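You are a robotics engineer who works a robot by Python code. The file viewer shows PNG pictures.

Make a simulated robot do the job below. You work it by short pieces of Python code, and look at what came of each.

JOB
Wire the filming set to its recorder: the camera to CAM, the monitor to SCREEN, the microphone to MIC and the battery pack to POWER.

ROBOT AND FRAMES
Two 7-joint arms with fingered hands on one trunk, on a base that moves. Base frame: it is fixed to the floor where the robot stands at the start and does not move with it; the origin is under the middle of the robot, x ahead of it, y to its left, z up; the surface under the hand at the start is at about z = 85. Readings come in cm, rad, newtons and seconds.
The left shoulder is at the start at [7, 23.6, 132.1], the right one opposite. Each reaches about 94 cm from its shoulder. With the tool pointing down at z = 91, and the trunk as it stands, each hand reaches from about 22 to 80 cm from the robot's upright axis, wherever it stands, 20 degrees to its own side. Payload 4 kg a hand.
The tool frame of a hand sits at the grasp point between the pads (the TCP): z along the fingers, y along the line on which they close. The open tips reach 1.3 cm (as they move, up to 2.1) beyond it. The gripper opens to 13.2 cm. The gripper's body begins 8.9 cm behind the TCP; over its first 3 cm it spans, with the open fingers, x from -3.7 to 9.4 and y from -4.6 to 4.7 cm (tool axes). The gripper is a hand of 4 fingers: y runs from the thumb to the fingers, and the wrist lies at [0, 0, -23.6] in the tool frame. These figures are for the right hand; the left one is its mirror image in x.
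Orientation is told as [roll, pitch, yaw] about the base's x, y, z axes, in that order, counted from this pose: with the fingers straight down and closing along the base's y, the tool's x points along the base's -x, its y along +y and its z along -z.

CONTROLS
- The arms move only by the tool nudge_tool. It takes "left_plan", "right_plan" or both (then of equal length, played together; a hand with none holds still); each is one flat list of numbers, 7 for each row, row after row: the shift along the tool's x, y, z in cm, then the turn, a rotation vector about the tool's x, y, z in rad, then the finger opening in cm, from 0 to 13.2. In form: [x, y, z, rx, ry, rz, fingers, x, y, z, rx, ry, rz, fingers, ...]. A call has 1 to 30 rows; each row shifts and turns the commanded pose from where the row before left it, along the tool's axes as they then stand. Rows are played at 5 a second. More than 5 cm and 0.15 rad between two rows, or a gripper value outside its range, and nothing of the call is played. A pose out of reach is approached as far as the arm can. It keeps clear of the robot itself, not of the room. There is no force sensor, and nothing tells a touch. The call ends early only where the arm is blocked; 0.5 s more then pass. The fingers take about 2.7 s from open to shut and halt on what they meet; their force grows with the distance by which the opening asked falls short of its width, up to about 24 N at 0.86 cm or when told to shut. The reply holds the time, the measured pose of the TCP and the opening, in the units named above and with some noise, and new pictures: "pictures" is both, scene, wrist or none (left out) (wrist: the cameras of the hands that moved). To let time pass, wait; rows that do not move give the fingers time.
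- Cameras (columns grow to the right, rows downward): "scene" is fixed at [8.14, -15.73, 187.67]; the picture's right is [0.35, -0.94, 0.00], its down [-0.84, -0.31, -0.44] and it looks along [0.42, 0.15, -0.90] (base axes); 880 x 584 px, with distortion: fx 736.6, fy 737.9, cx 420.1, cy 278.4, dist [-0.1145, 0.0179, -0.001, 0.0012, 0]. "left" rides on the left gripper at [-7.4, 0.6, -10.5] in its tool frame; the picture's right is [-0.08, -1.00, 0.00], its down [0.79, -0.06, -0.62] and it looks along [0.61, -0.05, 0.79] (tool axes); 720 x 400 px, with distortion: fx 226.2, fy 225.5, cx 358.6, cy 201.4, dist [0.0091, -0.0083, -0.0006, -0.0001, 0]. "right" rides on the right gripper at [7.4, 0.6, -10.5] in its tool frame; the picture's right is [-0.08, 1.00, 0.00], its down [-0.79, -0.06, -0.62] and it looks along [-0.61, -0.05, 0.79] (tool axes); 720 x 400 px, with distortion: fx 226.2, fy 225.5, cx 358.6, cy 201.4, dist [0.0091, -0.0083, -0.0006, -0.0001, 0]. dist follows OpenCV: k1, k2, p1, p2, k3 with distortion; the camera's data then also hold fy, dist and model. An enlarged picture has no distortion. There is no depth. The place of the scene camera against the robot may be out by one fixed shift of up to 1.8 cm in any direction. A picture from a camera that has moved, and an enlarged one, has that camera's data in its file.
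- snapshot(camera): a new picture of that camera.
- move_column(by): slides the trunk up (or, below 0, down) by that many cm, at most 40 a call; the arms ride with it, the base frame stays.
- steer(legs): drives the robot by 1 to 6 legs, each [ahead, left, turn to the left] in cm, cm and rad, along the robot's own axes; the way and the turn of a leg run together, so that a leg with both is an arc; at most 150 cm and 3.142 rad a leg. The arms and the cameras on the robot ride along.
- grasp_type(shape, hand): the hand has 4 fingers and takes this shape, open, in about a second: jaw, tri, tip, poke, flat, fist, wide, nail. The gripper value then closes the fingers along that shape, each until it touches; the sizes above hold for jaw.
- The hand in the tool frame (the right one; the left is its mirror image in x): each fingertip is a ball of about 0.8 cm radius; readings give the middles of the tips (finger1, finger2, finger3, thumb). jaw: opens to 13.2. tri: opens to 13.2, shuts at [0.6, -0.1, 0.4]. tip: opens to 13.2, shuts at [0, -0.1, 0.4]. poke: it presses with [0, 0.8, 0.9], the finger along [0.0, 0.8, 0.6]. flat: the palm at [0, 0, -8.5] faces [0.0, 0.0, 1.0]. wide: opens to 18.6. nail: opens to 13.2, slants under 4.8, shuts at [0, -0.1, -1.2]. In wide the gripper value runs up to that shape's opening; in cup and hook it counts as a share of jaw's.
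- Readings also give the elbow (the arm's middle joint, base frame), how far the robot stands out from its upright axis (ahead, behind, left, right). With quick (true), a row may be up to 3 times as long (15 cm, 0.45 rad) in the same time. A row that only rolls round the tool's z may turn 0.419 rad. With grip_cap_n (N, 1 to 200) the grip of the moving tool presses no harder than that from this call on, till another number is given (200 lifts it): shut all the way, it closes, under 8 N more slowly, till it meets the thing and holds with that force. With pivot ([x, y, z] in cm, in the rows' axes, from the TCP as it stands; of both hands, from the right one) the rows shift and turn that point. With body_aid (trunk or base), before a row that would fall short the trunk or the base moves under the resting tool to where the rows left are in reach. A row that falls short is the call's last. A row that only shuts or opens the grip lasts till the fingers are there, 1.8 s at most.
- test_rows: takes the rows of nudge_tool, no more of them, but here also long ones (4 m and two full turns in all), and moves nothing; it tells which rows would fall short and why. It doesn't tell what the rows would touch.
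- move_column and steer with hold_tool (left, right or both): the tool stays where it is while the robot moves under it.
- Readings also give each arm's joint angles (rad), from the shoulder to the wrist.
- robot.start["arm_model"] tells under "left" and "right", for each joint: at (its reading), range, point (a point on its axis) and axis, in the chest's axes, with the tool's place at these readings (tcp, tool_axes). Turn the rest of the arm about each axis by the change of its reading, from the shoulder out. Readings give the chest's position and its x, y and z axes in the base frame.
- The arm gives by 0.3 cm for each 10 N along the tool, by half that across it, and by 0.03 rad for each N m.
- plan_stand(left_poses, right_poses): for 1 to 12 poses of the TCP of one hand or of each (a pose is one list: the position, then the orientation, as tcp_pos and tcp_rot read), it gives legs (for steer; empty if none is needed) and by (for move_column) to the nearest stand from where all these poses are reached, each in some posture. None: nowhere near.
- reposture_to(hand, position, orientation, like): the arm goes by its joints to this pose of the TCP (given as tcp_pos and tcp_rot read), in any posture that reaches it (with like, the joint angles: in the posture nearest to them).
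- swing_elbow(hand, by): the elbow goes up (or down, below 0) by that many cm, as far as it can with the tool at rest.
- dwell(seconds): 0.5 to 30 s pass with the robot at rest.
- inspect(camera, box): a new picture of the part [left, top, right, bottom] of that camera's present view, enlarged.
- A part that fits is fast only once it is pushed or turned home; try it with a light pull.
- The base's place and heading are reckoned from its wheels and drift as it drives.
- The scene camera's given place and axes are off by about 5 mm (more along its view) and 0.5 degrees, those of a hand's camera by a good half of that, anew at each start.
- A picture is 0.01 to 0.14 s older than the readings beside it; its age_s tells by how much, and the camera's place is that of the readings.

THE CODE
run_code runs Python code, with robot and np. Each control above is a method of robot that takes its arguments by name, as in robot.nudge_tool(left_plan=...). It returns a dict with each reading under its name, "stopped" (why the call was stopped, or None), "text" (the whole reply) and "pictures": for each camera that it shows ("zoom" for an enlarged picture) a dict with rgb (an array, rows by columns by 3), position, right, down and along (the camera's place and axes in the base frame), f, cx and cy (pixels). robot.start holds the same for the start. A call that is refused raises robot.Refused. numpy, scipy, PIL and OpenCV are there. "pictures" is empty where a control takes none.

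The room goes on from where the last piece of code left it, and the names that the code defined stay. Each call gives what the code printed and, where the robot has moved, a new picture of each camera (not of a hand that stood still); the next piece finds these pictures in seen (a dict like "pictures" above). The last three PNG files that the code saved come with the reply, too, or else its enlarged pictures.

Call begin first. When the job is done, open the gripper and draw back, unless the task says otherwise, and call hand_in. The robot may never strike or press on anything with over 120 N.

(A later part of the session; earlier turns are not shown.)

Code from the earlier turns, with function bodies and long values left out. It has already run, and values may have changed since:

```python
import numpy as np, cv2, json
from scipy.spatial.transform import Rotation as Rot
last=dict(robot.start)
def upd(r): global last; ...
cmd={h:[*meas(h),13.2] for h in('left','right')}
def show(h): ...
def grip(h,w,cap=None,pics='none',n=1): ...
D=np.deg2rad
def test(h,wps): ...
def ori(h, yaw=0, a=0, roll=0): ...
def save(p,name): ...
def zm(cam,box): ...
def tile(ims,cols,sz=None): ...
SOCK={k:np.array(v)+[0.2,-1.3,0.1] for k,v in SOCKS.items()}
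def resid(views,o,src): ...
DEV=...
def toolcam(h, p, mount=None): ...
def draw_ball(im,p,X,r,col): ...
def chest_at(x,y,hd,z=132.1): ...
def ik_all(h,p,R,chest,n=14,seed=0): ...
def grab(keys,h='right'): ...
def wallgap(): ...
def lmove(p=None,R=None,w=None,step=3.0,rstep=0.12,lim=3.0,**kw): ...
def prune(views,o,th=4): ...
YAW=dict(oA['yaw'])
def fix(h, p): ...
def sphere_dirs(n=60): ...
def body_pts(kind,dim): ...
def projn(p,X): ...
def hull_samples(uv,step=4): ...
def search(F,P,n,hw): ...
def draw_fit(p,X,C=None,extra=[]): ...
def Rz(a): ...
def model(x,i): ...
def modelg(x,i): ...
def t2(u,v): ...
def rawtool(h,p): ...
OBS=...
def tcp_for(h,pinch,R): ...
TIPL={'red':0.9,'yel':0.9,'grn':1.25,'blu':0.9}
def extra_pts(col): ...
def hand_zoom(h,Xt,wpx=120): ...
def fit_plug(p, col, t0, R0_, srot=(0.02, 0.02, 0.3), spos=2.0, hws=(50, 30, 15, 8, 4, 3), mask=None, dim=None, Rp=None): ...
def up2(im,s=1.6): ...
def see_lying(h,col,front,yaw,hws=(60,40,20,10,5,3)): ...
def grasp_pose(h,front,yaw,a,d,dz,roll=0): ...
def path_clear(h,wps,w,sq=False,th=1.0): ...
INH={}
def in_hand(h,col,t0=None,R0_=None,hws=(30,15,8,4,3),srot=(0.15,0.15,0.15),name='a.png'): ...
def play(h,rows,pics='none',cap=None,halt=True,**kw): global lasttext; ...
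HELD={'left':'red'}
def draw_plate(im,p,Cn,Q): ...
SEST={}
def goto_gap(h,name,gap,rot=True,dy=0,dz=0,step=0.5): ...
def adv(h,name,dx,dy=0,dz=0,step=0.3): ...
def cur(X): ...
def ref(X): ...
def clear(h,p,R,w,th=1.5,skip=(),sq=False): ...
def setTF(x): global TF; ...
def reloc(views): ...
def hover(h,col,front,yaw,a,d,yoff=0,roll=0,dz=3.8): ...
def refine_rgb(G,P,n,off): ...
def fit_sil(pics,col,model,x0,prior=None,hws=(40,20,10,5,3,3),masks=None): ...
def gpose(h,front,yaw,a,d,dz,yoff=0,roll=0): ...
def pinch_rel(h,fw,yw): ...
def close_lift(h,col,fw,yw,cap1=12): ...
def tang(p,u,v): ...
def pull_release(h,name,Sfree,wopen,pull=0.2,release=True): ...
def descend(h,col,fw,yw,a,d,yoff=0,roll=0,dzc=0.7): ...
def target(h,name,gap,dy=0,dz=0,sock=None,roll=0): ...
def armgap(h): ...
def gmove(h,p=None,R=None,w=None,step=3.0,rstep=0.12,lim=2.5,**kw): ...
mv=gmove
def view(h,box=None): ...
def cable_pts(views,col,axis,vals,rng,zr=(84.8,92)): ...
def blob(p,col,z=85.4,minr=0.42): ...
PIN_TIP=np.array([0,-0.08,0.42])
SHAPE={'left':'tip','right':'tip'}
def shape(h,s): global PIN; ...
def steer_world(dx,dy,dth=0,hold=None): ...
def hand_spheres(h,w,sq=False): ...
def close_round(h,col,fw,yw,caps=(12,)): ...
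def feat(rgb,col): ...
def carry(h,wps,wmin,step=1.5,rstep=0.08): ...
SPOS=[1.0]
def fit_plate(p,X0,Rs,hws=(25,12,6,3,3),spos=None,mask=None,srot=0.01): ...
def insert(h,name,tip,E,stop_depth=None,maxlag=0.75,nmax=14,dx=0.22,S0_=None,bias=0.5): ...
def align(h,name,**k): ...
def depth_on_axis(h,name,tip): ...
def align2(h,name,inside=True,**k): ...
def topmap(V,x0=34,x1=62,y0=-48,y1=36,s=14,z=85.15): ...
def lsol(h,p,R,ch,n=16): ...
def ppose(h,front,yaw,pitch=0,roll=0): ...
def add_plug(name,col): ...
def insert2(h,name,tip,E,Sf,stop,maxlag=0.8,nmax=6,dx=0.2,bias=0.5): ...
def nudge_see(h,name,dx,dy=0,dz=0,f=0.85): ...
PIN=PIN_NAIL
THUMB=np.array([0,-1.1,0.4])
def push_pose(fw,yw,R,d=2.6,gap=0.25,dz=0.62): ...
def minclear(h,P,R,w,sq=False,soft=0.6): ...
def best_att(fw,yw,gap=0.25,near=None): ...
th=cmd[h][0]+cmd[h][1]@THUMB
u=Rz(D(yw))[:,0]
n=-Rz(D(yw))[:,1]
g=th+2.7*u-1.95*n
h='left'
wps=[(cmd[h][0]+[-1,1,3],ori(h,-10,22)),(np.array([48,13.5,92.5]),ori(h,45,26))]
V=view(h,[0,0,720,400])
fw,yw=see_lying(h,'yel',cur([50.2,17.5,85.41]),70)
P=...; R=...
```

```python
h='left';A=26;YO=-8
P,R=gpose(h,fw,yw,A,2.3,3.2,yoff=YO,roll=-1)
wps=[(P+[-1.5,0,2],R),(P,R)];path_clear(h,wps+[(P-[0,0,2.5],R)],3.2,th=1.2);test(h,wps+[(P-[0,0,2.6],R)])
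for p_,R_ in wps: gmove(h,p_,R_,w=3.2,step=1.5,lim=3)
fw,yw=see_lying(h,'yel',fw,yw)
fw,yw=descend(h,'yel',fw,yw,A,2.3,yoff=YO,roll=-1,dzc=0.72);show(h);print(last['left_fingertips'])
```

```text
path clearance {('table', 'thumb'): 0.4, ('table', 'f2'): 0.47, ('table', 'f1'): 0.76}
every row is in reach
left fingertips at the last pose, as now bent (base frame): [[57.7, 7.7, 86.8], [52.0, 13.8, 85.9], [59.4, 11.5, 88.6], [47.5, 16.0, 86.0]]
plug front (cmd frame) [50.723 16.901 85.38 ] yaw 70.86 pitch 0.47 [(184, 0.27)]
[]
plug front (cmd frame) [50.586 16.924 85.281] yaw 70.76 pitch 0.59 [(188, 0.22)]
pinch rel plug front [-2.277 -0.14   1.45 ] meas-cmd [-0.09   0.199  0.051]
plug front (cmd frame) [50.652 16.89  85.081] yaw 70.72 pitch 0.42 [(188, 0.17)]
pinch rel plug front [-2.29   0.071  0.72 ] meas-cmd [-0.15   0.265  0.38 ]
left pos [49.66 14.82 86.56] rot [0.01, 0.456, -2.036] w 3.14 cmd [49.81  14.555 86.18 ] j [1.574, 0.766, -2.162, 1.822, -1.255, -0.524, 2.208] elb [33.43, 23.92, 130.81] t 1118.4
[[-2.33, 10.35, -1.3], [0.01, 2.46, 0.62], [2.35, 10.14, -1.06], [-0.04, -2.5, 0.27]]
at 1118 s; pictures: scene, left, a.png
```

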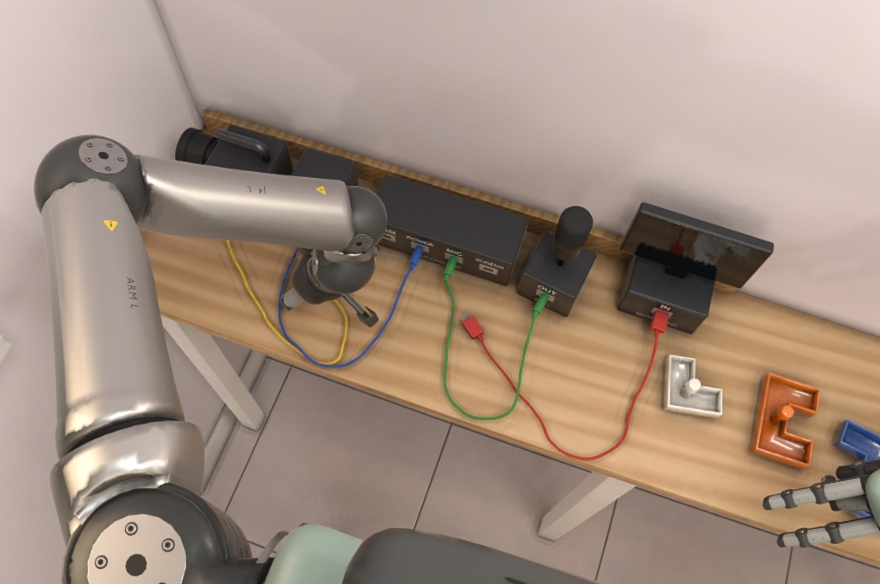

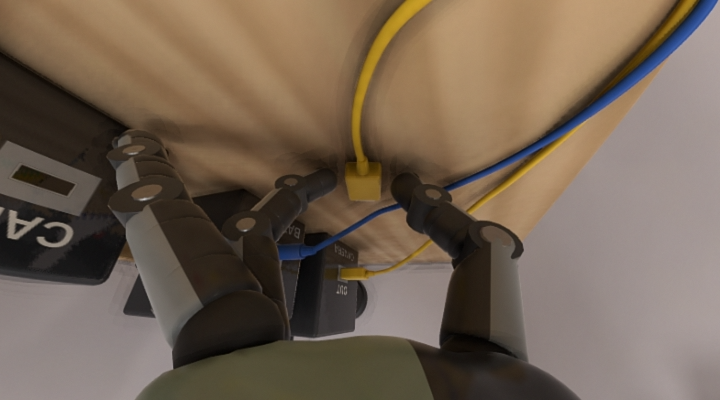

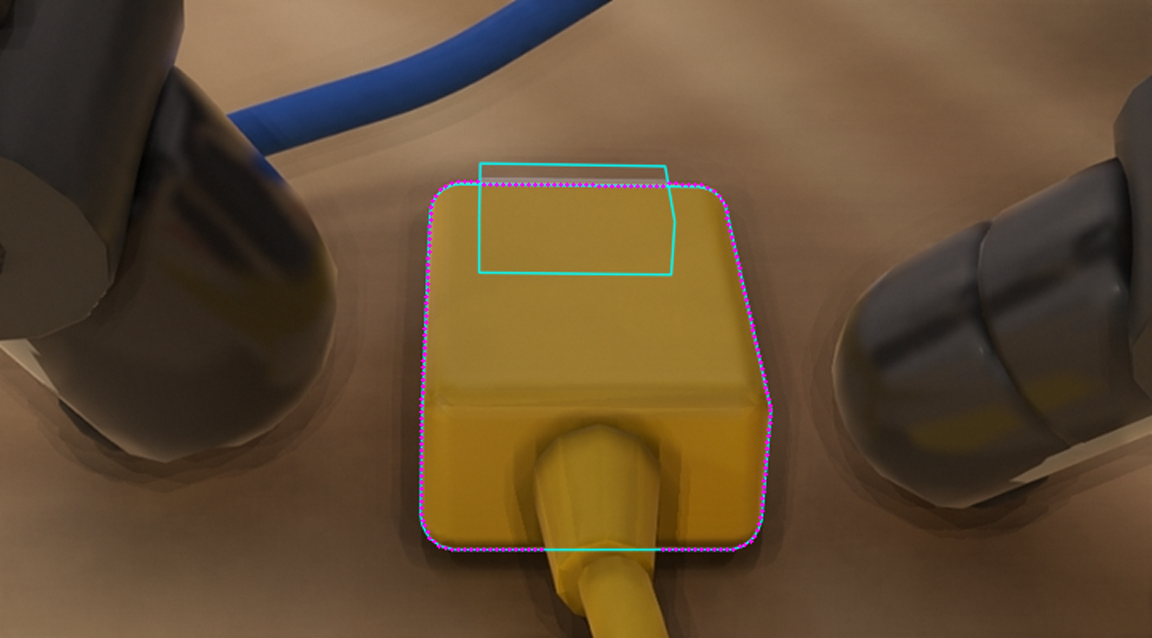

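```python
h='left'
mv(h,cmd[h][0]+[0,0,0.1],step=0.3);fw=fw+[0,0,0.09]
HELD[h]='yel';P,R=cmd[h][0],cmd[h][1];INH[h]=(R.T@(fw-P),R.T@Rz(D(yw)))
grip(h,0.9,cap=4,n=6);print(last[h+'_width'],last[h+'_fingertips'])
ims=[in_hand(h,'yel',name=None)[2][:396]]
mv(h,cmd[h][0]+[-0.3,-0.2,0.9],step=0.45);grip(h,0.9,cap=10,n=1);mv(h,cmd[h][0]+[-0.7,-0.8,1.8],step=0.6)
grip(h,0.9,cap=200,n=3);upd(robot.dwell(seconds=1));print(last[h+'_width'],last[h+'_fingertips'])
ims.append(in_hand(h,'yel',name=None)[2][:396]);save(tile(ims,2),'a.png')
print('plug yaw in hand',Rot.from_matrix(ori(h,0,A).T.T@INH[h][1]).as_euler('xyz',degrees=True))
```

```text
1.94 [[-2.33, 8.76, -0.2], [-0.03, 1.55, 0.53], [2.25, 8.79, -0.15], [-0.01, -2.06, 0.29]]
in hand [ 1.822 -0.474  1.999] pinch in plug frame [-2.324 -0.09   0.747] world rpy [-0.656 -2.953 70.121] [(172, 0.17)]
1.7 [[-2.29, 7.85, 0.26], [-0.03, 1.55, 0.53], [2.33, 7.92, 0.25], [-0.04, -1.84, 0.29]]
in hand [ 1.882 -0.375  2.054] pinch in plug frame [-2.376 -0.013  0.811] world rpy [ 0.203 -3.861 69.114] [(157, 0.23)]
plug yaw in hand [ 1.199 -3.971  6.283]
at 1128 s; pictures: scene, left, a.png
```

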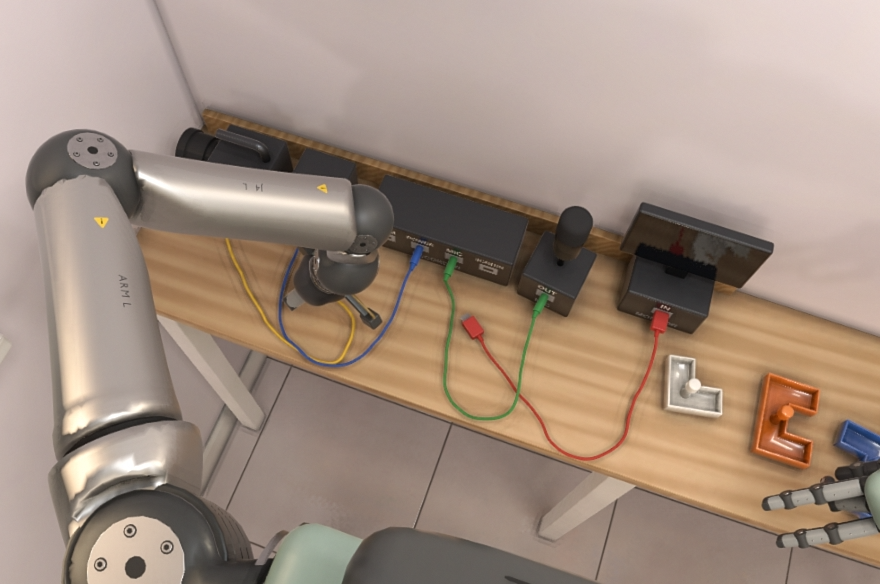

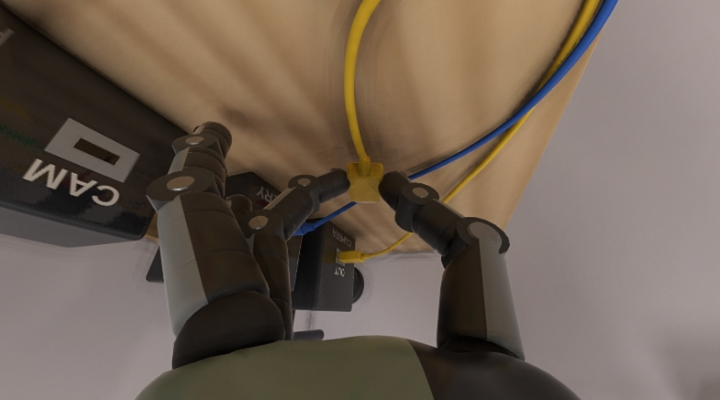

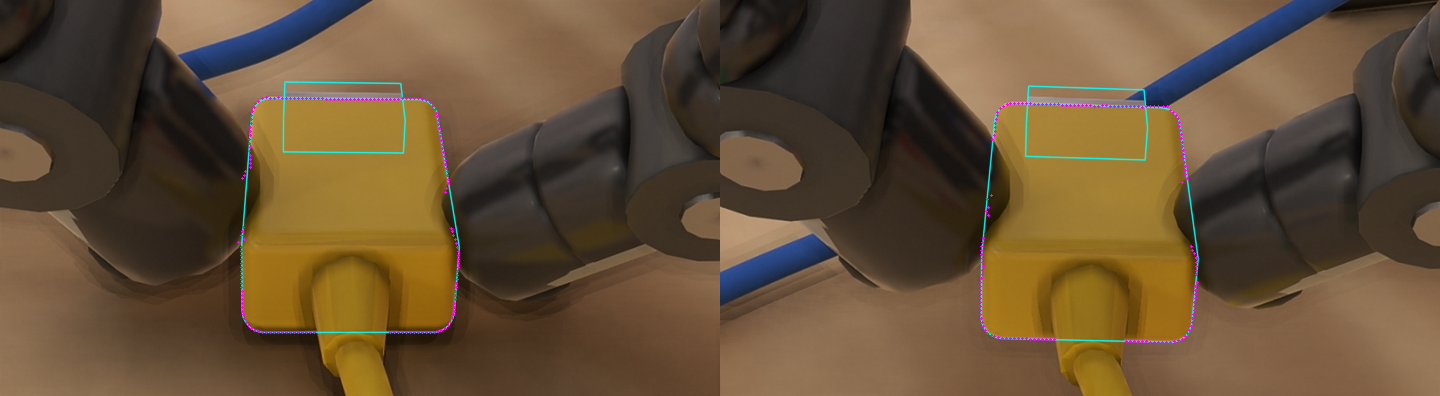

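```python
h='left';name='CAM'
p_,R_=target(h,name,-0.92);print('home',clear(h,p_,R_,1.7,th=1.5,sq=True),clear(h,p_,R_,2.8,th=1.2))
wps=[ppose(h,[48.5,12.5,91],55),ppose(h,[51,8.5,92],15),ppose(h,[54,6.3,91.5],0),target(h,name,3.0,dz=0.5)]
path_clear(h,wps,1.7,sq=True,th=1.5);r=test(h,wps)
carry(h,wps,1.3)
in_hand(h,'yel',name=None)
SEST.pop((h,name),None);tip,E=align(h,name);show(h)
```

```text
home [('rec', 'thumb', 1.3), ('rec', 'f3', 0.28), ('p_MIC1', 'f1', 1.04), ('p_MIC2', 'f1', 1.43), ('p_POWER1', 'f1', 0.76), ('p_POWER2', 'f1', 0.58)] [('rec', 'f3', 0.98), ('p_MIC1', 'f1', 0.57)]
path clearance {('p_POWER2', 'f1'): 1.24}
every row is in reach
left fingertips at the last pose, as now bent (base frame): [[50.1, -1.2, 89.7], [53.0, 4.8, 90.2], [54.3, -1.5, 91.4], [53.4, 8.2, 90.3]]
[47.1 10.4 92.2] w 1.64 gap 12.2 [30.74, 26.91, 133.66]
[48.6  7.8 93.2] w 1.63 gap 8.0 [25.7, 30.7, 133.89]
[51.5  6.2 92.7] w 1.63 gap 8.1 [25.74, 30.61, 133.05]
[53.1  6.2 90.5] w 1.63 gap 8.9 [27.1, 29.97, 132.06]
in hand [ 1.878 -0.359  2.088] pinch in plug frame [-2.392 -0.011  0.817] world rpy [ 0.321  0.638 -1.169] [(154, 0.28)]
tip rel socket [-3.045  0.17   0.508] rpy [ 0.283  0.671 -0.504] | sock cmd [59.56   5.997 88.745] pinch [-2.395 -0.01   0.819] [(132, 0.26)] (array([36, 36, 36, 36]), 0.13)
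   meas-cmd [0.004 0.212 0.099] [0.031 0.602 0.806] w 1.63
left pos [53.07  6.42 90.6 ] rot [0.031, 0.381, 3.04] w 1.63 cmd [53.066  6.208 90.501] j [1.642, 1.021, -2.089, 1.977, -0.826, -0.387, 0.728] elb [27.1, 29.97, 132.06] t 1141.4
at 1141 s; pictures: scene, left, a.png
```

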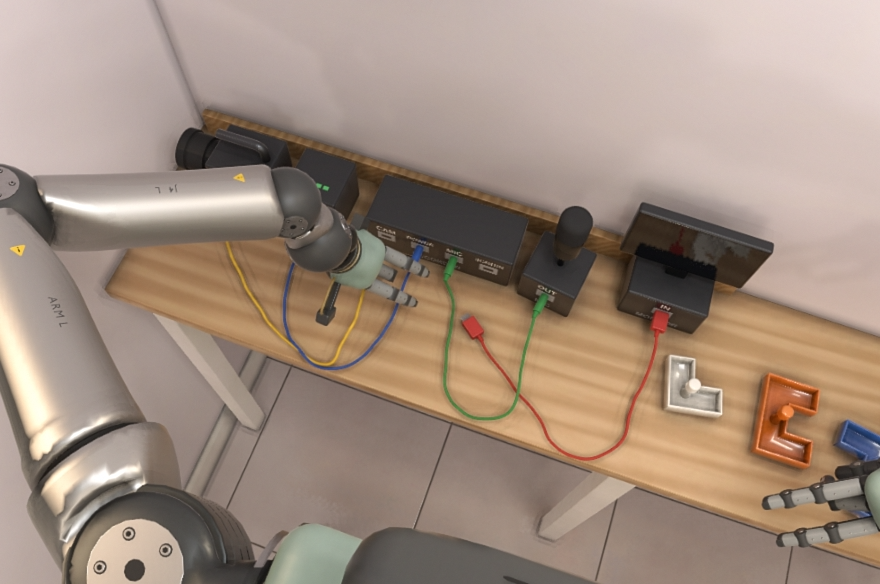

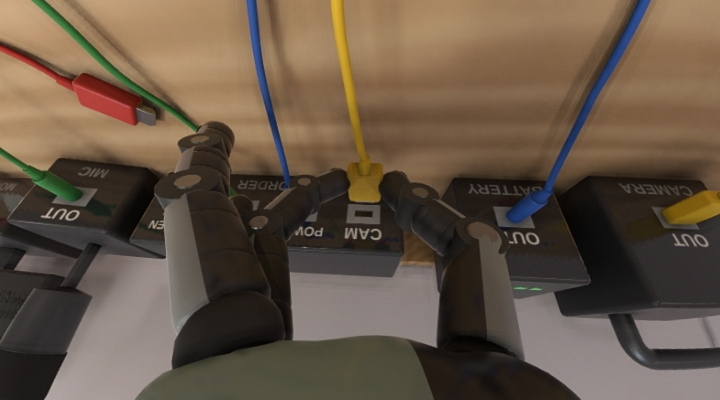

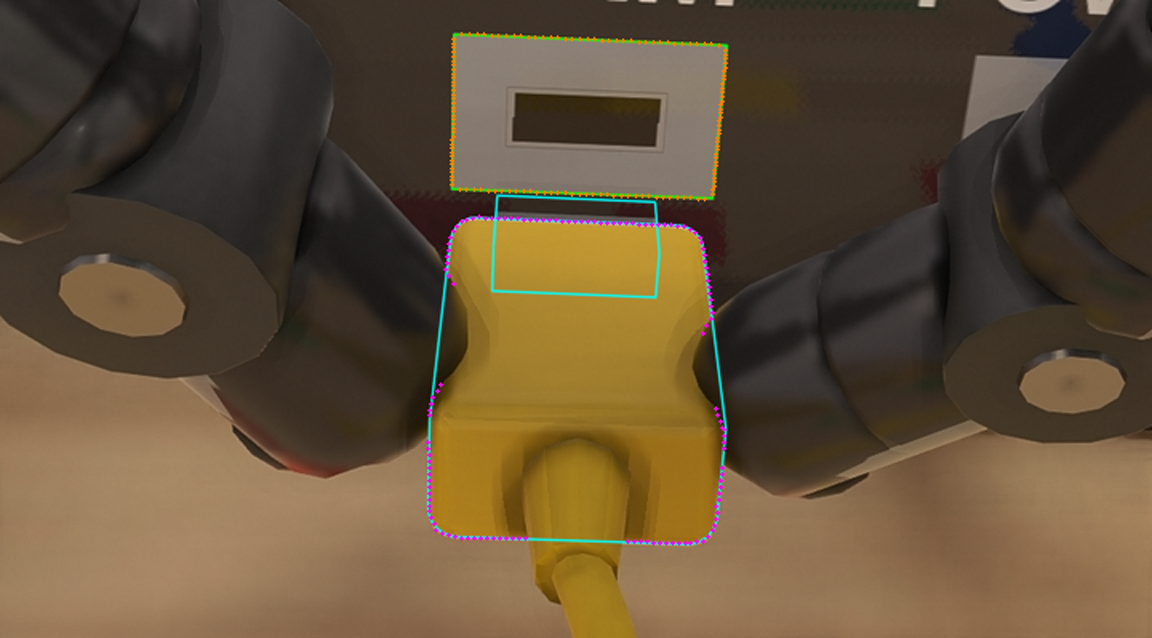

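```python
h='left';name='CAM'
def goto_gap2(h,name,gap,yaw=0,pitch=0,dy=0,dz=0,step=0.5):
    t,Rp=INH[h];Rs=Rz(YAW[DEV[name]]);S=SEST.get((h,name),SOCK[name])
    R=Rs@Rot.from_euler('xyz',[0,pitch,yaw],degrees=True).as_matrix()@Rp.T
    P=S+Rs@np.array([-gap,dy,dz])-R@(t+Rp[:,0]*TIPL[HELD[h]])
    return mv(h,P,R,step=step,rstep=0.04)
def f3gap(h,name):
    S=SEST[h,name];Rs=Rz(YAW[DEV[name]]);f=np.array(last[h+'_fingertips'])[2];X=cmd[h][0]+cmd[h][1]@f
    g=-(Rs.T@(X-S))[0]-0.82;print('   spare finger gap to the face %.2f'%g);return g
goto_gap2(h,name,1.3,yaw=-2);tip,E=align(h,name);f3gap(h,name)
goto_gap2(h,name,0.4,yaw=-2);tip,E=align(h,name);f3gap(h,name)
```

```text
tip rel socket [-1.501 -0.024  0.159] rpy [ 0.105  0.089 -2.092] | sock cmd [59.696  6.02  88.618] pinch [-2.332 -0.012  0.782] [(138, 0.18)] (array([36, 33,  1, 36]), 0.04)
   meas-cmd [-0.056  0.486  0.157] [ 0.472  0.15  -0.144] w 1.63
   spare finger gap to the face 2.85
tip rel socket [-0.328 -0.03   0.053] rpy [ 0.318 -0.093 -1.937] | sock cmd [59.612  6.048 88.579] pinch [-2.319 -0.002  0.773] [(136, 0.16)] (array([36, 33,  0, 23]), 0.03)
   meas-cmd [0.005 0.239 0.171] [0.296 0.348 0.239] w 1.67
   spare finger gap to the face 1.66
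at 1146 s; pictures: scene, left, a.png
```

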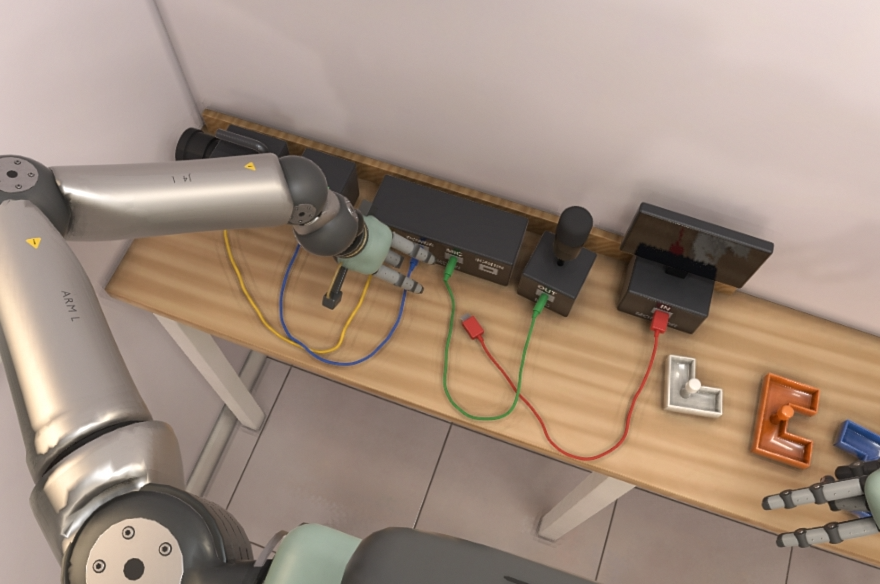

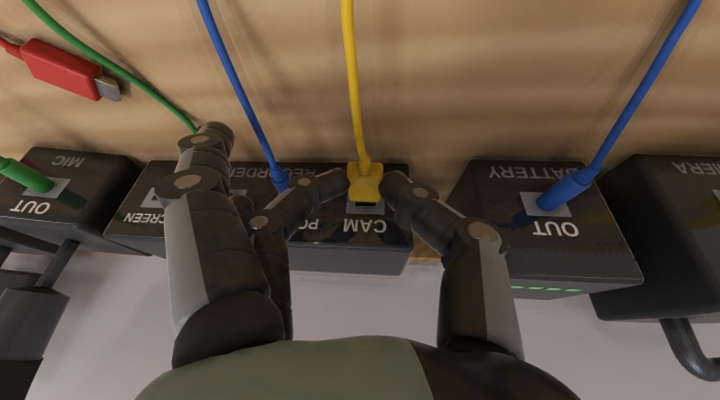

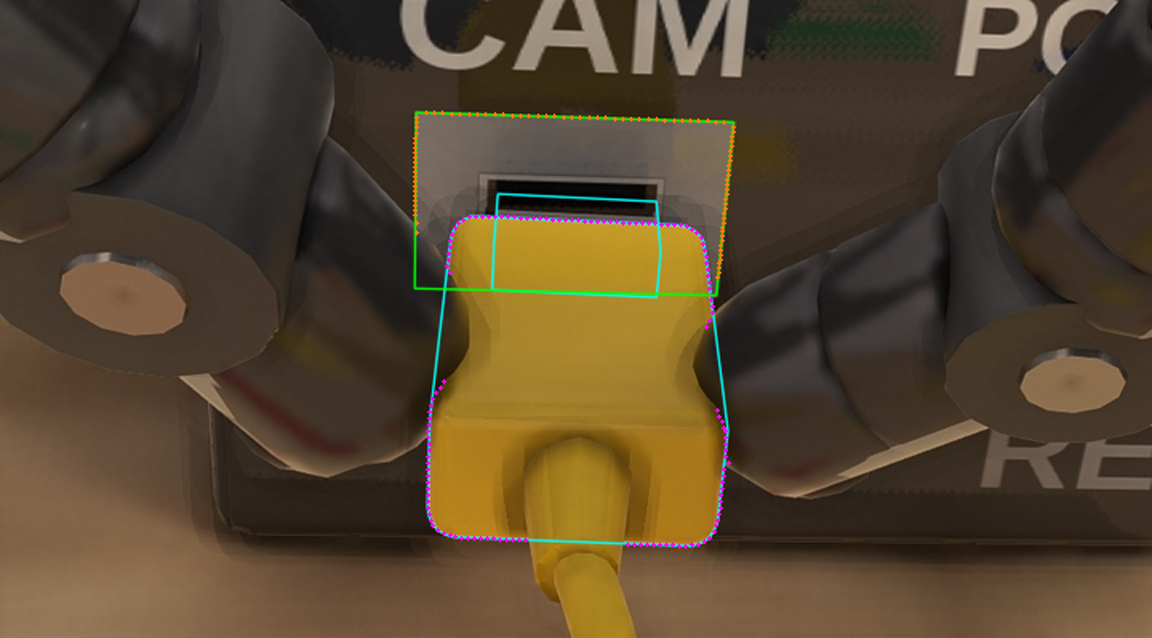

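```python
h='left';name='CAM'
tip,E,Sf=insert(h,name,tip,E,stop_depth=0.35,nmax=6,maxlag=0.5);f3gap(h,name)
```

```text
step 0.21 0.03 -0.05 lag before 0.0
tip rel socket [-0.163  0.054 -0.018] rpy [ 0.581 -0.168 -1.866] | sock cmd [59.651  5.992 88.608] pinch [-2.315  0.007  0.767] [(135, 0.15)] (array([36, 36,  1, 22]), 0.04)
   meas-cmd [-0.023  0.431  0.233] [0.191 0.261 0.4  ] w 1.67
step 0.22 -0.05 0.02 lag before 0.04
tip rel socket [ 0.033 -0.015  0.063] rpy [ 0.606 -1.123 -1.579] | sock cmd [59.675  6.023 88.599] pinch [-2.302  0.008  0.766] [(136, 0.17)] (array([36, 34,  0, 17]), 0.05)
   meas-cmd [-0.052  0.238  0.275] [0.205 0.36  0.1  ] w 1.67
step 0.22 0.02 -0.06 lag before 0.06
tip rel socket [ 0.152 -0.032  0.064] rpy [ 0.988 -2.451 -1.84 ] | sock cmd [59.748  6.011 88.642] pinch [-2.261  0.042  0.732] [(130, 0.16)] (array([36, 32,  0, 16]), 0.05)
   meas-cmd [-0.062  0.345  0.299] [0.218 0.459 0.2  ] w 1.64
step 0.22 -0.07 0.08 lag before 0.14
tip rel socket [ 0.215 -0.043  0.061] rpy [ 1.387 -0.679 -1.753] | sock cmd [59.87   5.949 88.64 ] pinch [-2.247  0.057  0.719] [(131, 0.16)] (array([36, 30,  0, 12]), 0.05)
   meas-cmd [-0.161  0.426  0.127] [0.14  0.57  0.061] w 1.63
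step 0.22 -0.06 0.01 lag before 0.26
tip rel socket [ 0.246 -0.032  0.067] rpy [ 1.505 -1.086 -1.531] | sock cmd [60.034  5.885 88.674] pinch [-2.217  0.058  0.708] [(131, 0.18)] (array([36, 24,  0, 12]), 0.06)
   meas-cmd [-0.291  0.452  0.17 ] [0.362 0.843 0.138] w 1.67
step 0.22 -0.05 0.02 lag before 0.42
tip rel socket [ 0.372 -0.018  0.066] rpy [ 1.519 -1.473 -1.047] | sock cmd [60.123  5.839 88.72 ] pinch [-2.208  0.061  0.707] [(130, 0.14)] (array([36, 25,  0, 10]), 0.04)
   meas-cmd [-0.65   0.389  0.027] [0.362 0.843 0.138] w 1.67
lag [ 0.513 -0.203  0.141]
   spare finger gap to the face 0.92
at 1152 s; pictures: scene, left, a.png
```

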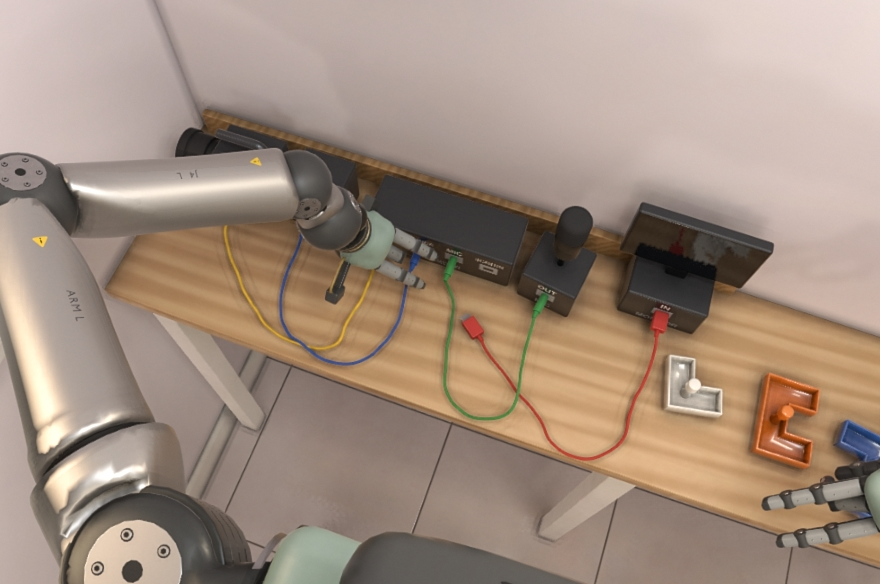

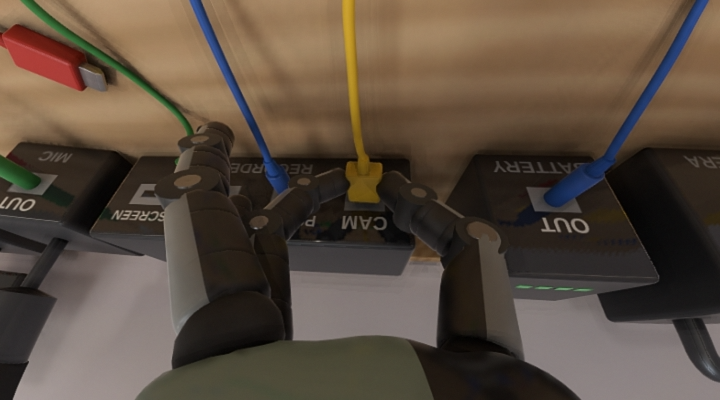

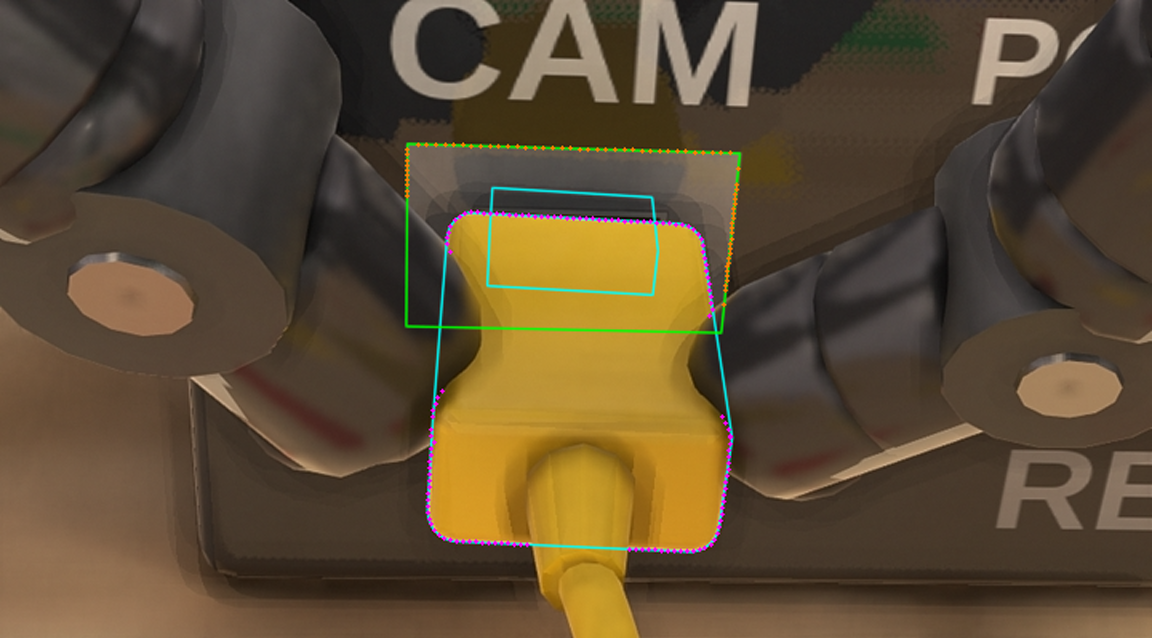

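```python
h='left';name='CAM'
tip,E=insert2(h,name,tip,E,Sf,0.85,maxlag=0.95,nmax=5);f3gap(h,name)
```

```text
step 0.2 -0.04 0.04 lag before 0.51
tip rel socket [ 0.439 -0.018  0.061] rpy [ 1.515 -0.944 -0.754] | sock cmd [60.238  5.823 88.736] pinch [-2.196  0.057  0.704] [(132, 0.18)] (array([36, 28,  0,  9]), 0.06)
   meas-cmd [-0.63   0.397  0.07 ] [0.571 1.018 0.315] w 1.67
   => depth on axis 0.545
step 0.2 -0.02 0.02 lag before 0.52
tip rel socket [ 0.484 -0.02   0.053] rpy [ 1.335 -0.354 -0.703] | sock cmd [60.377  5.8   88.729] pinch [-2.187  0.057  0.703] [(131, 0.13)] (array([36, 26,  0,  9]), 0.06)
   meas-cmd [-0.729  0.573  0.124] [0.87  1.181 0.73 ] w 1.68
   => depth on axis 0.575
step 0.2 -0.02 -0.01 lag before 0.68
tip rel socket [ 0.507 -0.024  0.046] rpy [ 1.198  0.201 -0.8  ] | sock cmd [60.542  5.778 88.702] pinch [-2.182  0.052  0.701] [(131, 0.15)] (array([36, 24,  0,  8]), 0.12)
   meas-cmd [-0.789  0.517  0.059] [0.871 1.18  0.53 ] w 1.68
   => depth on axis 0.584
step 0.2 -0.02 -0.02 lag before 0.86
tip rel socket [ 0.828 -0.033  0.052] rpy [ 1.676 -0.862 -0.246] | sock cmd [60.45   5.802 88.724] pinch [-2.197  0.05   0.707] [(130, 0.13)] (array([36, 18,  0,  3]), 0.15)
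   meas-cmd [-0.629  0.484  0.173] [0.571 1.018 0.415] w 1.68
   => depth on axis 0.915
reached depth
lag [ 0.754 -0.231  0.193]
   spare finger gap to the face 0.36
at 1157 s; pictures: scene, left, a.png
```

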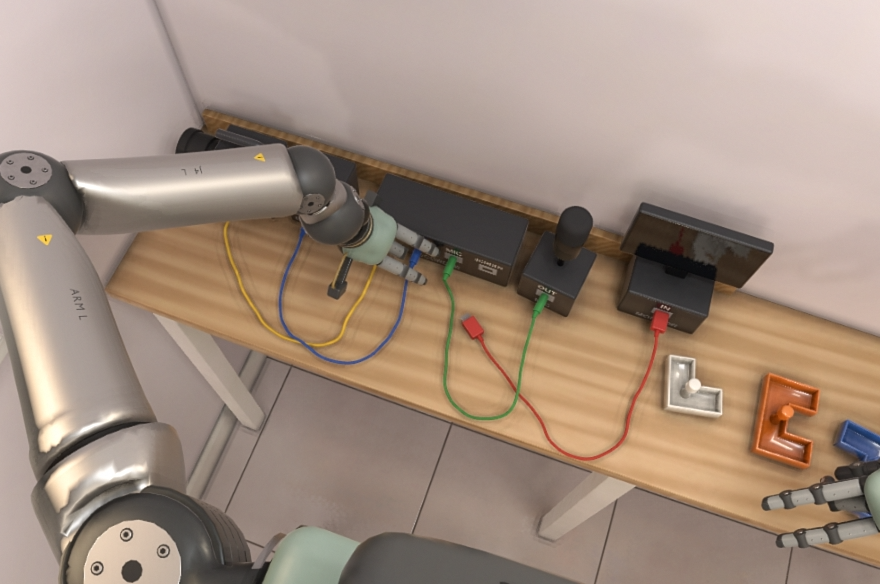

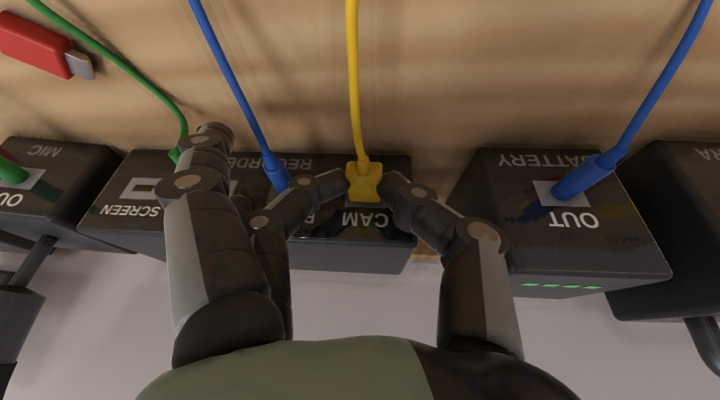

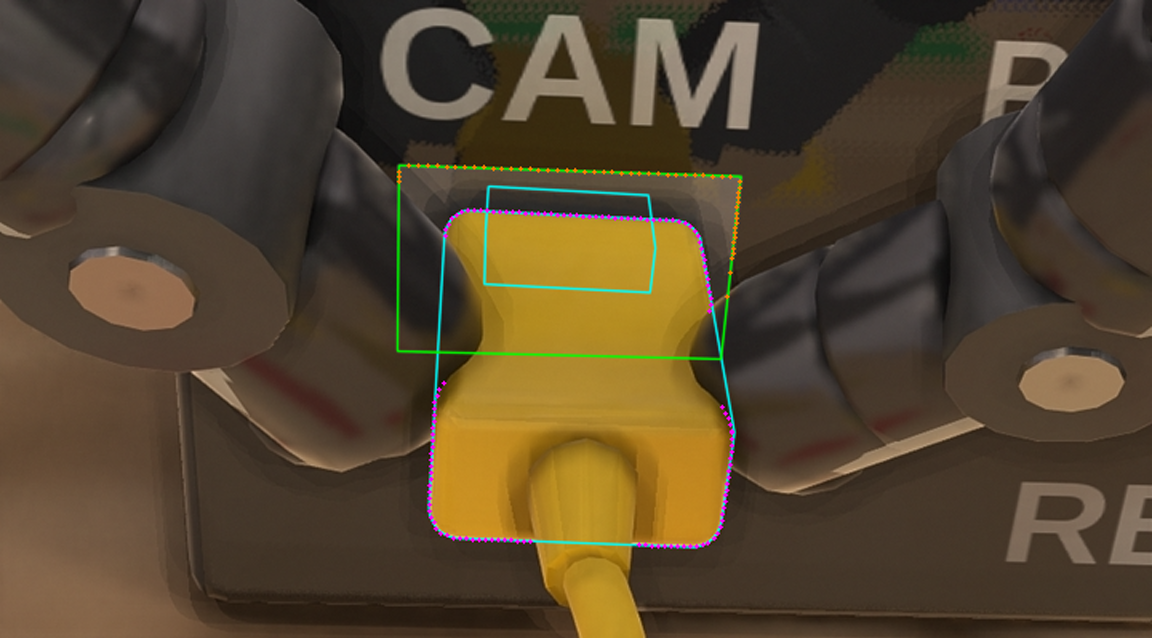

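```python
h='left';name='CAM';SPOS[0]=0.12
tip,E=nudge_see(h,name,0.15)
tip,E=nudge_see(h,name,-0.9,0.17,-0.12)
tip,E=nudge_see(h,name,-0.3)
tip,E=nudge_see(h,name,0.55)
ok=tip[0]>0.85
print(clear(h,cmd[h][0],cmd[h][1],2.8,th=1.2))
if ok:
    adv(h,name,-0.22);grip(h,2.8,n=3);upd(robot.dwell(seconds=0.7));tip,E=align2(h,name,hws=(14,8,5,3,3))
SPOS[0]=1.0
```

```text
tip rel socket [ 0.902 -0.043  0.055] rpy [ 1.605 -1.562 -0.916] | sock cmd [60.51   5.778 88.758] pinch [-2.174  0.046  0.708] [(133, 0.16)] (array([36, 16,  0,  4]), 0.14)
   meas-cmd [-0.549  0.566  0.033] [0.676 1.104 0.253] w 1.68
   => depth on axis 0.992
   lag [ 0.812 -0.254  0.228]
tip rel socket [ 0.891 -0.042  0.048] rpy [ 1.625 -1.315 -1.01 ] | sock cmd [59.723  5.967 88.61 ] pinch [-2.276  0.029  0.732] [(129, 0.14)] (array([36, 18,  0,  6]), 0.2)
   meas-cmd [0.159 0.415 0.083] [0.257 0.051 0.539] w 1.61
   => depth on axis 0.969
   lag [ 0.034 -0.075  0.073]
tip rel socket [ 0.883 -0.04   0.048] rpy [ 1.404 -1.379 -0.93 ] | sock cmd [59.463  5.988 88.606] pinch [-2.307  0.01   0.741] [(127, 0.14)] (array([36, 22,  0,  6]), 0.26)
   meas-cmd [0.449 0.372 0.143] [ 0.218 -0.246  0.64 ] w 1.6
   => depth on axis 0.962
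   lag [-0.228 -0.057  0.07 ]
tip rel socket [ 0.898 -0.043  0.046] rpy [ 0.657 -1.423 -1.446] | sock cmd [59.954  5.988 88.583] pinch [-2.261 -0.029  0.767] [(136, 0.14)] (array([36, 19,  0,  7]), 0.2)
   meas-cmd [-0.061  0.458  0.283] [0.283 0.249 0.139] w 1.56
   => depth on axis 0.972
   lag [ 0.268 -0.052  0.045]
[('rec', 'thumb', 0.67), ('rec', 'f3', 0.73), ('p_MIC1', 'f1', 0.18), ('p_MIC2', 'f1', 1.11), ('p_POWER0', 'f2', 0.97), ('p_POWER1', 'f2', 1.19)]
tip rel socket [ 0.858 -0.034  0.073] rpy [ 0.155 -2.794 -1.131] | sock cmd [59.922  6.102 88.632] pinch [-2.39  -0.144  0.775] [(165, 0.15)] (array([36, 36,  0, 23]), 0.17)
   meas-cmd [0.039 0.276 0.183] [0.283 0.249 0.239] w 2.88
   => depth on axis 0.986
at 1165 s; pictures: scene, left, a.png
```

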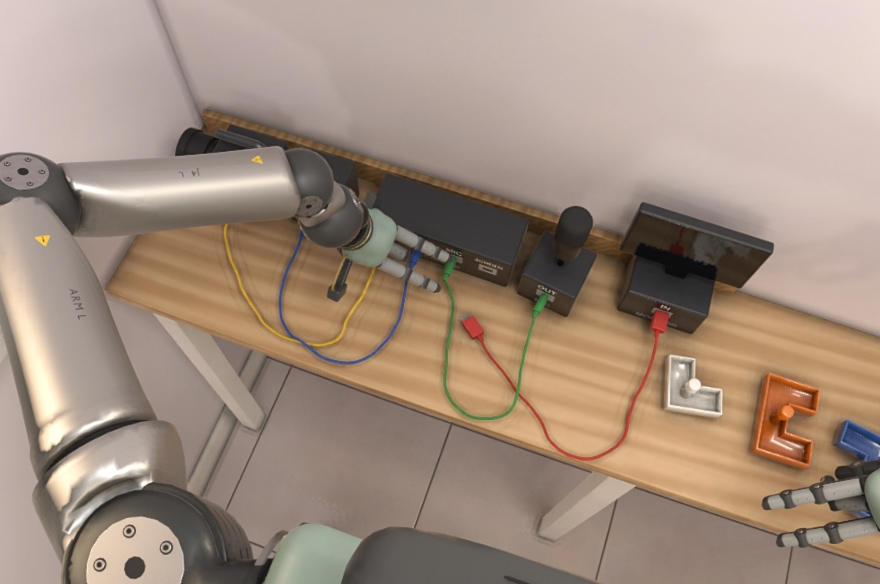

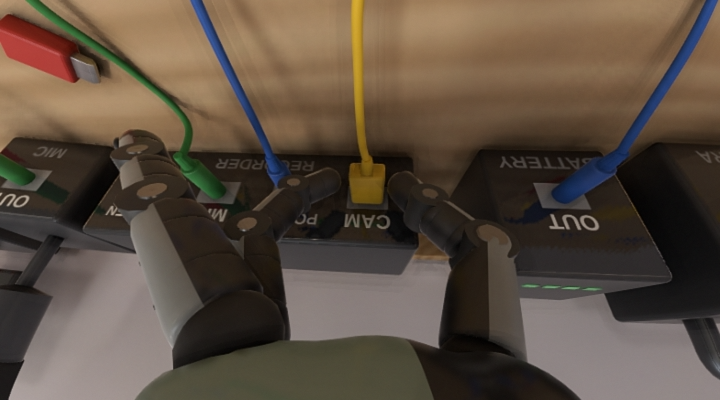

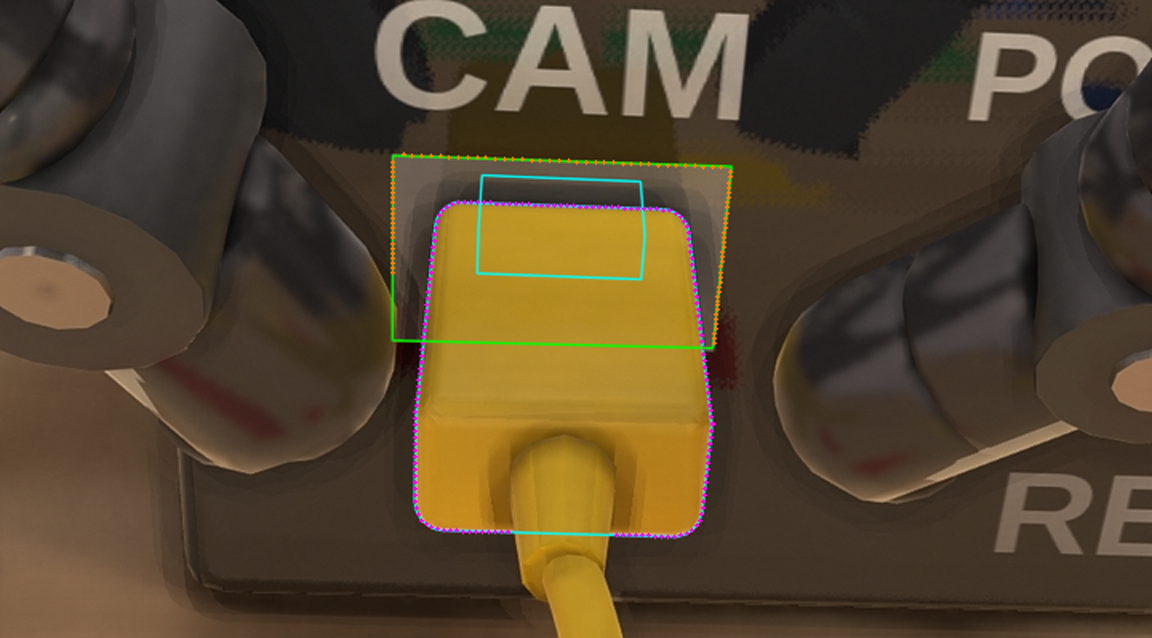

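```python
h='left'
P0=cmd[h][0].copy();R0=cmd[h][1].copy()
wps=[(P0+[-0.4,0,2.2],R0),(P0+[-2.5,0.3,6],R0)]
path_clear(h,wps,2.8,th=1.5)
for p_,R_ in wps: gmove(h,p_,R_,step=0.9)
add_plug('CAM','yel')
wl=[(np.array([50,12,104.]),ori(h,10,25)),(np.array([50,22,110.]),ori(h,35,25))]
for p_,R_ in wl: gmove(h,p_,R_,lim=3.0)
show(h);print(armgap(h))
h='right';PIN=PIN_TIP;OBS.pop('redL',None)
wr=[(np.array([42,-30,101.]),ori(h,45,25)),(np.array([48,-13,94.]),ori(h,45,26))];test(h,wr)
for p_,R_ in wr: gmove(h,p_,R_,w=3.2)
show(h)
V=view(h,[0,0,720,400]);save(topmap(V,x0=36,x1=61,y0=-26,y1=8,s=26),'b.png')
fw,yw=see_lying(h,'red',[52.2,-9.5,85.41],51)
```

```text
path clearance {('rec', 'thumb'): 0.92, ('rec', 'f3'): 0.99, ('p_MIC1', 'f1'): 0.5, ('p_MIC2', 'f1'): 1.31, ('p_POWER0', 'f2'): 1.1, ('p_POWER1', 'f2'): 1.31}
left pos [ 50.12  22.15 110.33] rot [-0.001, 0.429, -2.528] w 2.88 cmd [ 50.  22. 110.] j [2.262, 1.229, -2.15, 2.098, -1.471, -0.199, 1.426] elb [18.18, 33.62, 140.12] t 1176.5
5.232320807045536
every row is in reach
right fingertips at the last pose, as now bent (base frame): [[39.0, -7.5, 94.2], [47.6, -12.1, 93.6], [42.1, -4.6, 96.1], [49.1, -13.6, 93.7]]
right pos [ 47.93 -12.85  94.29] rot [-0.003, -0.453, 0.783] w 3.1 cmd [ 48. -13.  94.] j [1.669, 0.171, -1.977, 1.887, -0.876, -0.382, 0.846] elb [41.06, -48.4, 134.01] t 1183.2
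plug front (cmd frame) [51.926 -9.293 85.183] yaw 51.41 pitch 0.24 [(143, 0.24)]
at 1184 s; pictures: scene, right, left, b.png, a.png
```

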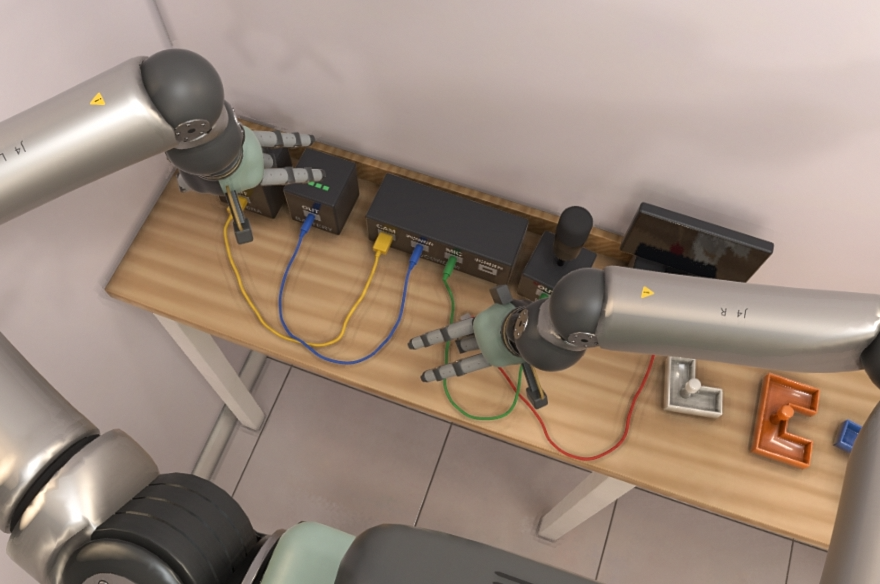

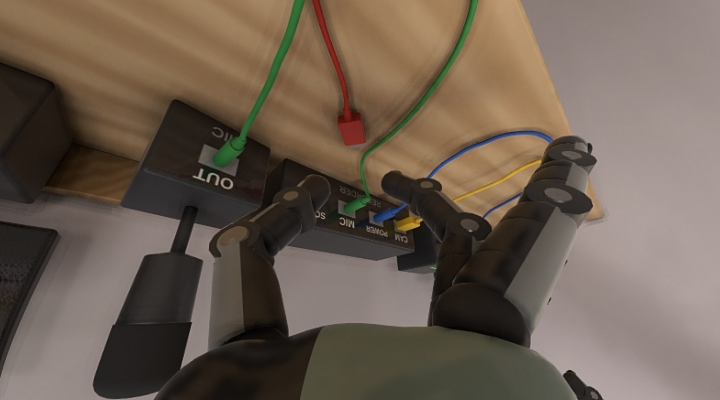

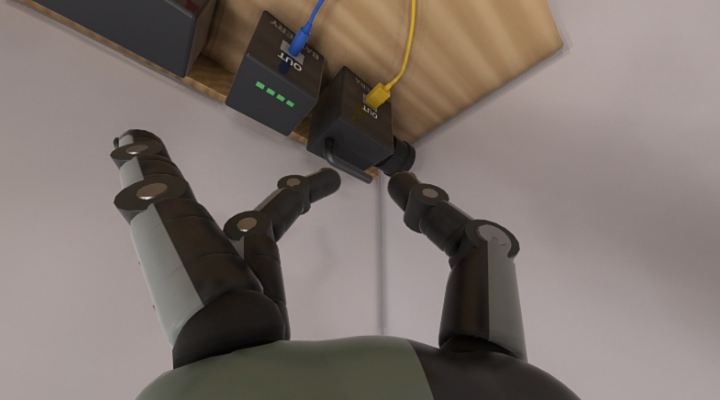

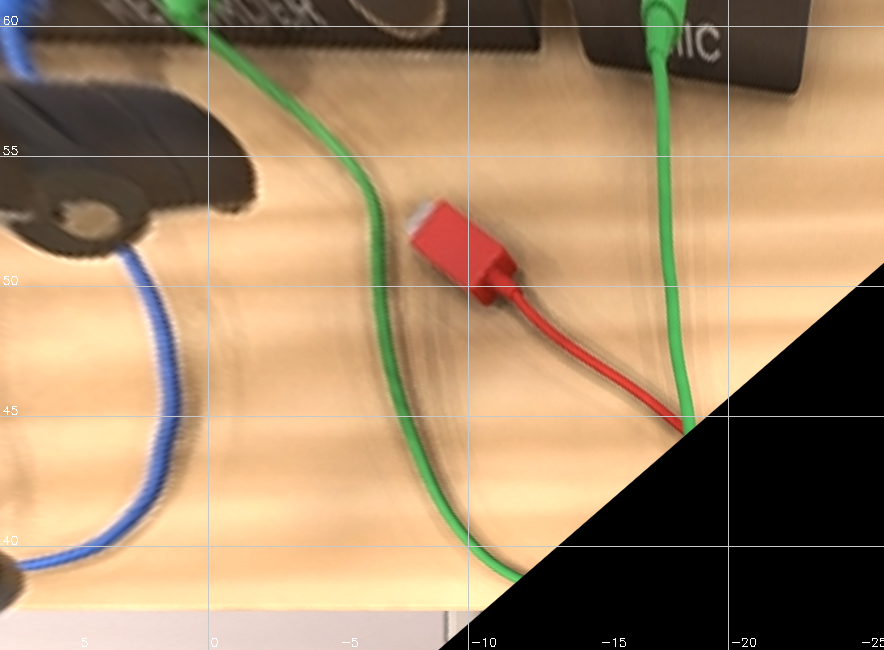

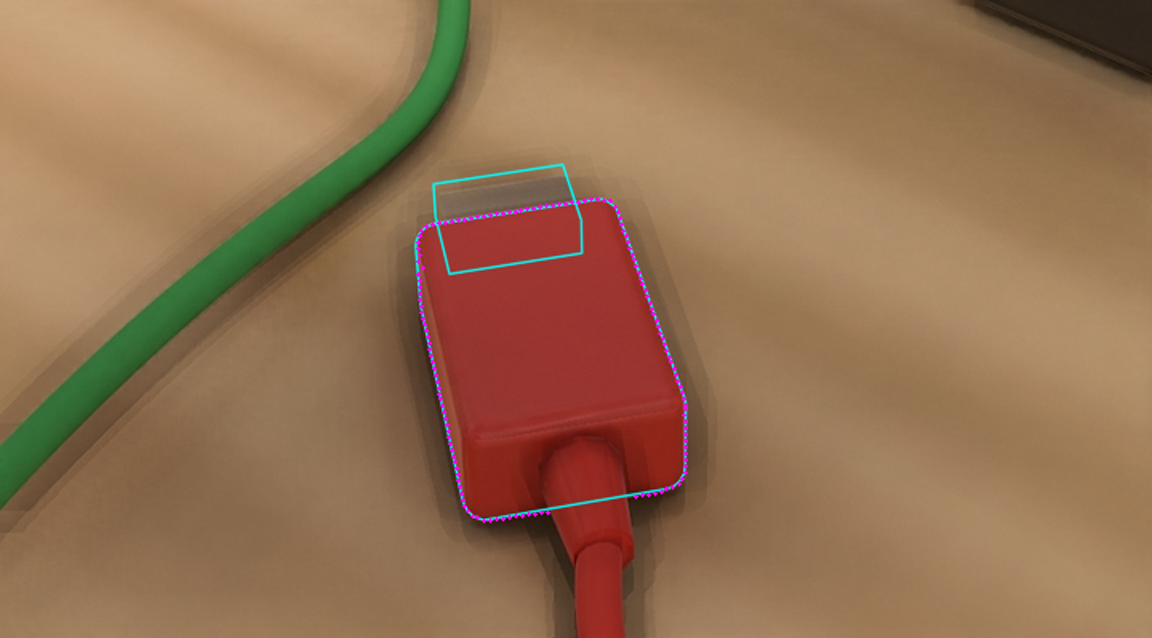

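```python
h='right';A=26;YO=8;RO=2
fw[2]=85.35
P,R=gpose(h,fw,yw,A,2.3,3.2,yoff=YO,roll=RO)
path_clear(h,[(P,R),(P-[0,0,2.5],R)],3.2,th=1.2)
gmove(h,P,R,w=3.2,step=1.5)
fw,yw=see_lying(h,'red',fw,yw)
fw,yw=descend(h,'red',fw,yw,A,2.3,yoff=YO,roll=RO,dzc=0.72);show(h);print(last['right_fingertips'])
```

```text
path clearance {('table', 'thumb'): 0.32, ('table', 'f2'): 0.47, ('table', 'f1'): 0.9}
plug front (cmd frame) [51.798 -9.338 85.404] yaw 51.19 pitch 0.26 [(179, 0.18)]
[]
plug front (cmd frame) [51.783 -9.343 85.304] yaw 51.04 pitch 0.42 [(176, 0.22)]
pinch rel plug front [-2.287 -0.014  1.45 ] meas-cmd [0.095 0.044 0.096]
plug front (cmd frame) [51.67  -9.327 85.059] yaw 51.38 pitch 0.36 [(176, 0.26)]
pinch rel plug front [-2.243 -0.085  0.765] meas-cmd [0.245 0.166 0.316]
right pos [ 50.43 -11.09  86.52] rot [0.028, -0.454, 1.012] w 3.27 cmd [ 50.185 -11.256  86.204] j [1.534, 0.145, -2.093, 1.632, -0.614, -0.236, 0.391] elb [40.87, -47.65, 129.3] t 1189.8
[[2.25, 10.31, -1.31], [0.02, 2.36, 0.51], [-2.27, 10.11, -1.1], [-0.05, -2.46, 0.3]]
at 1190 s; pictures: scene, right, a.png
```

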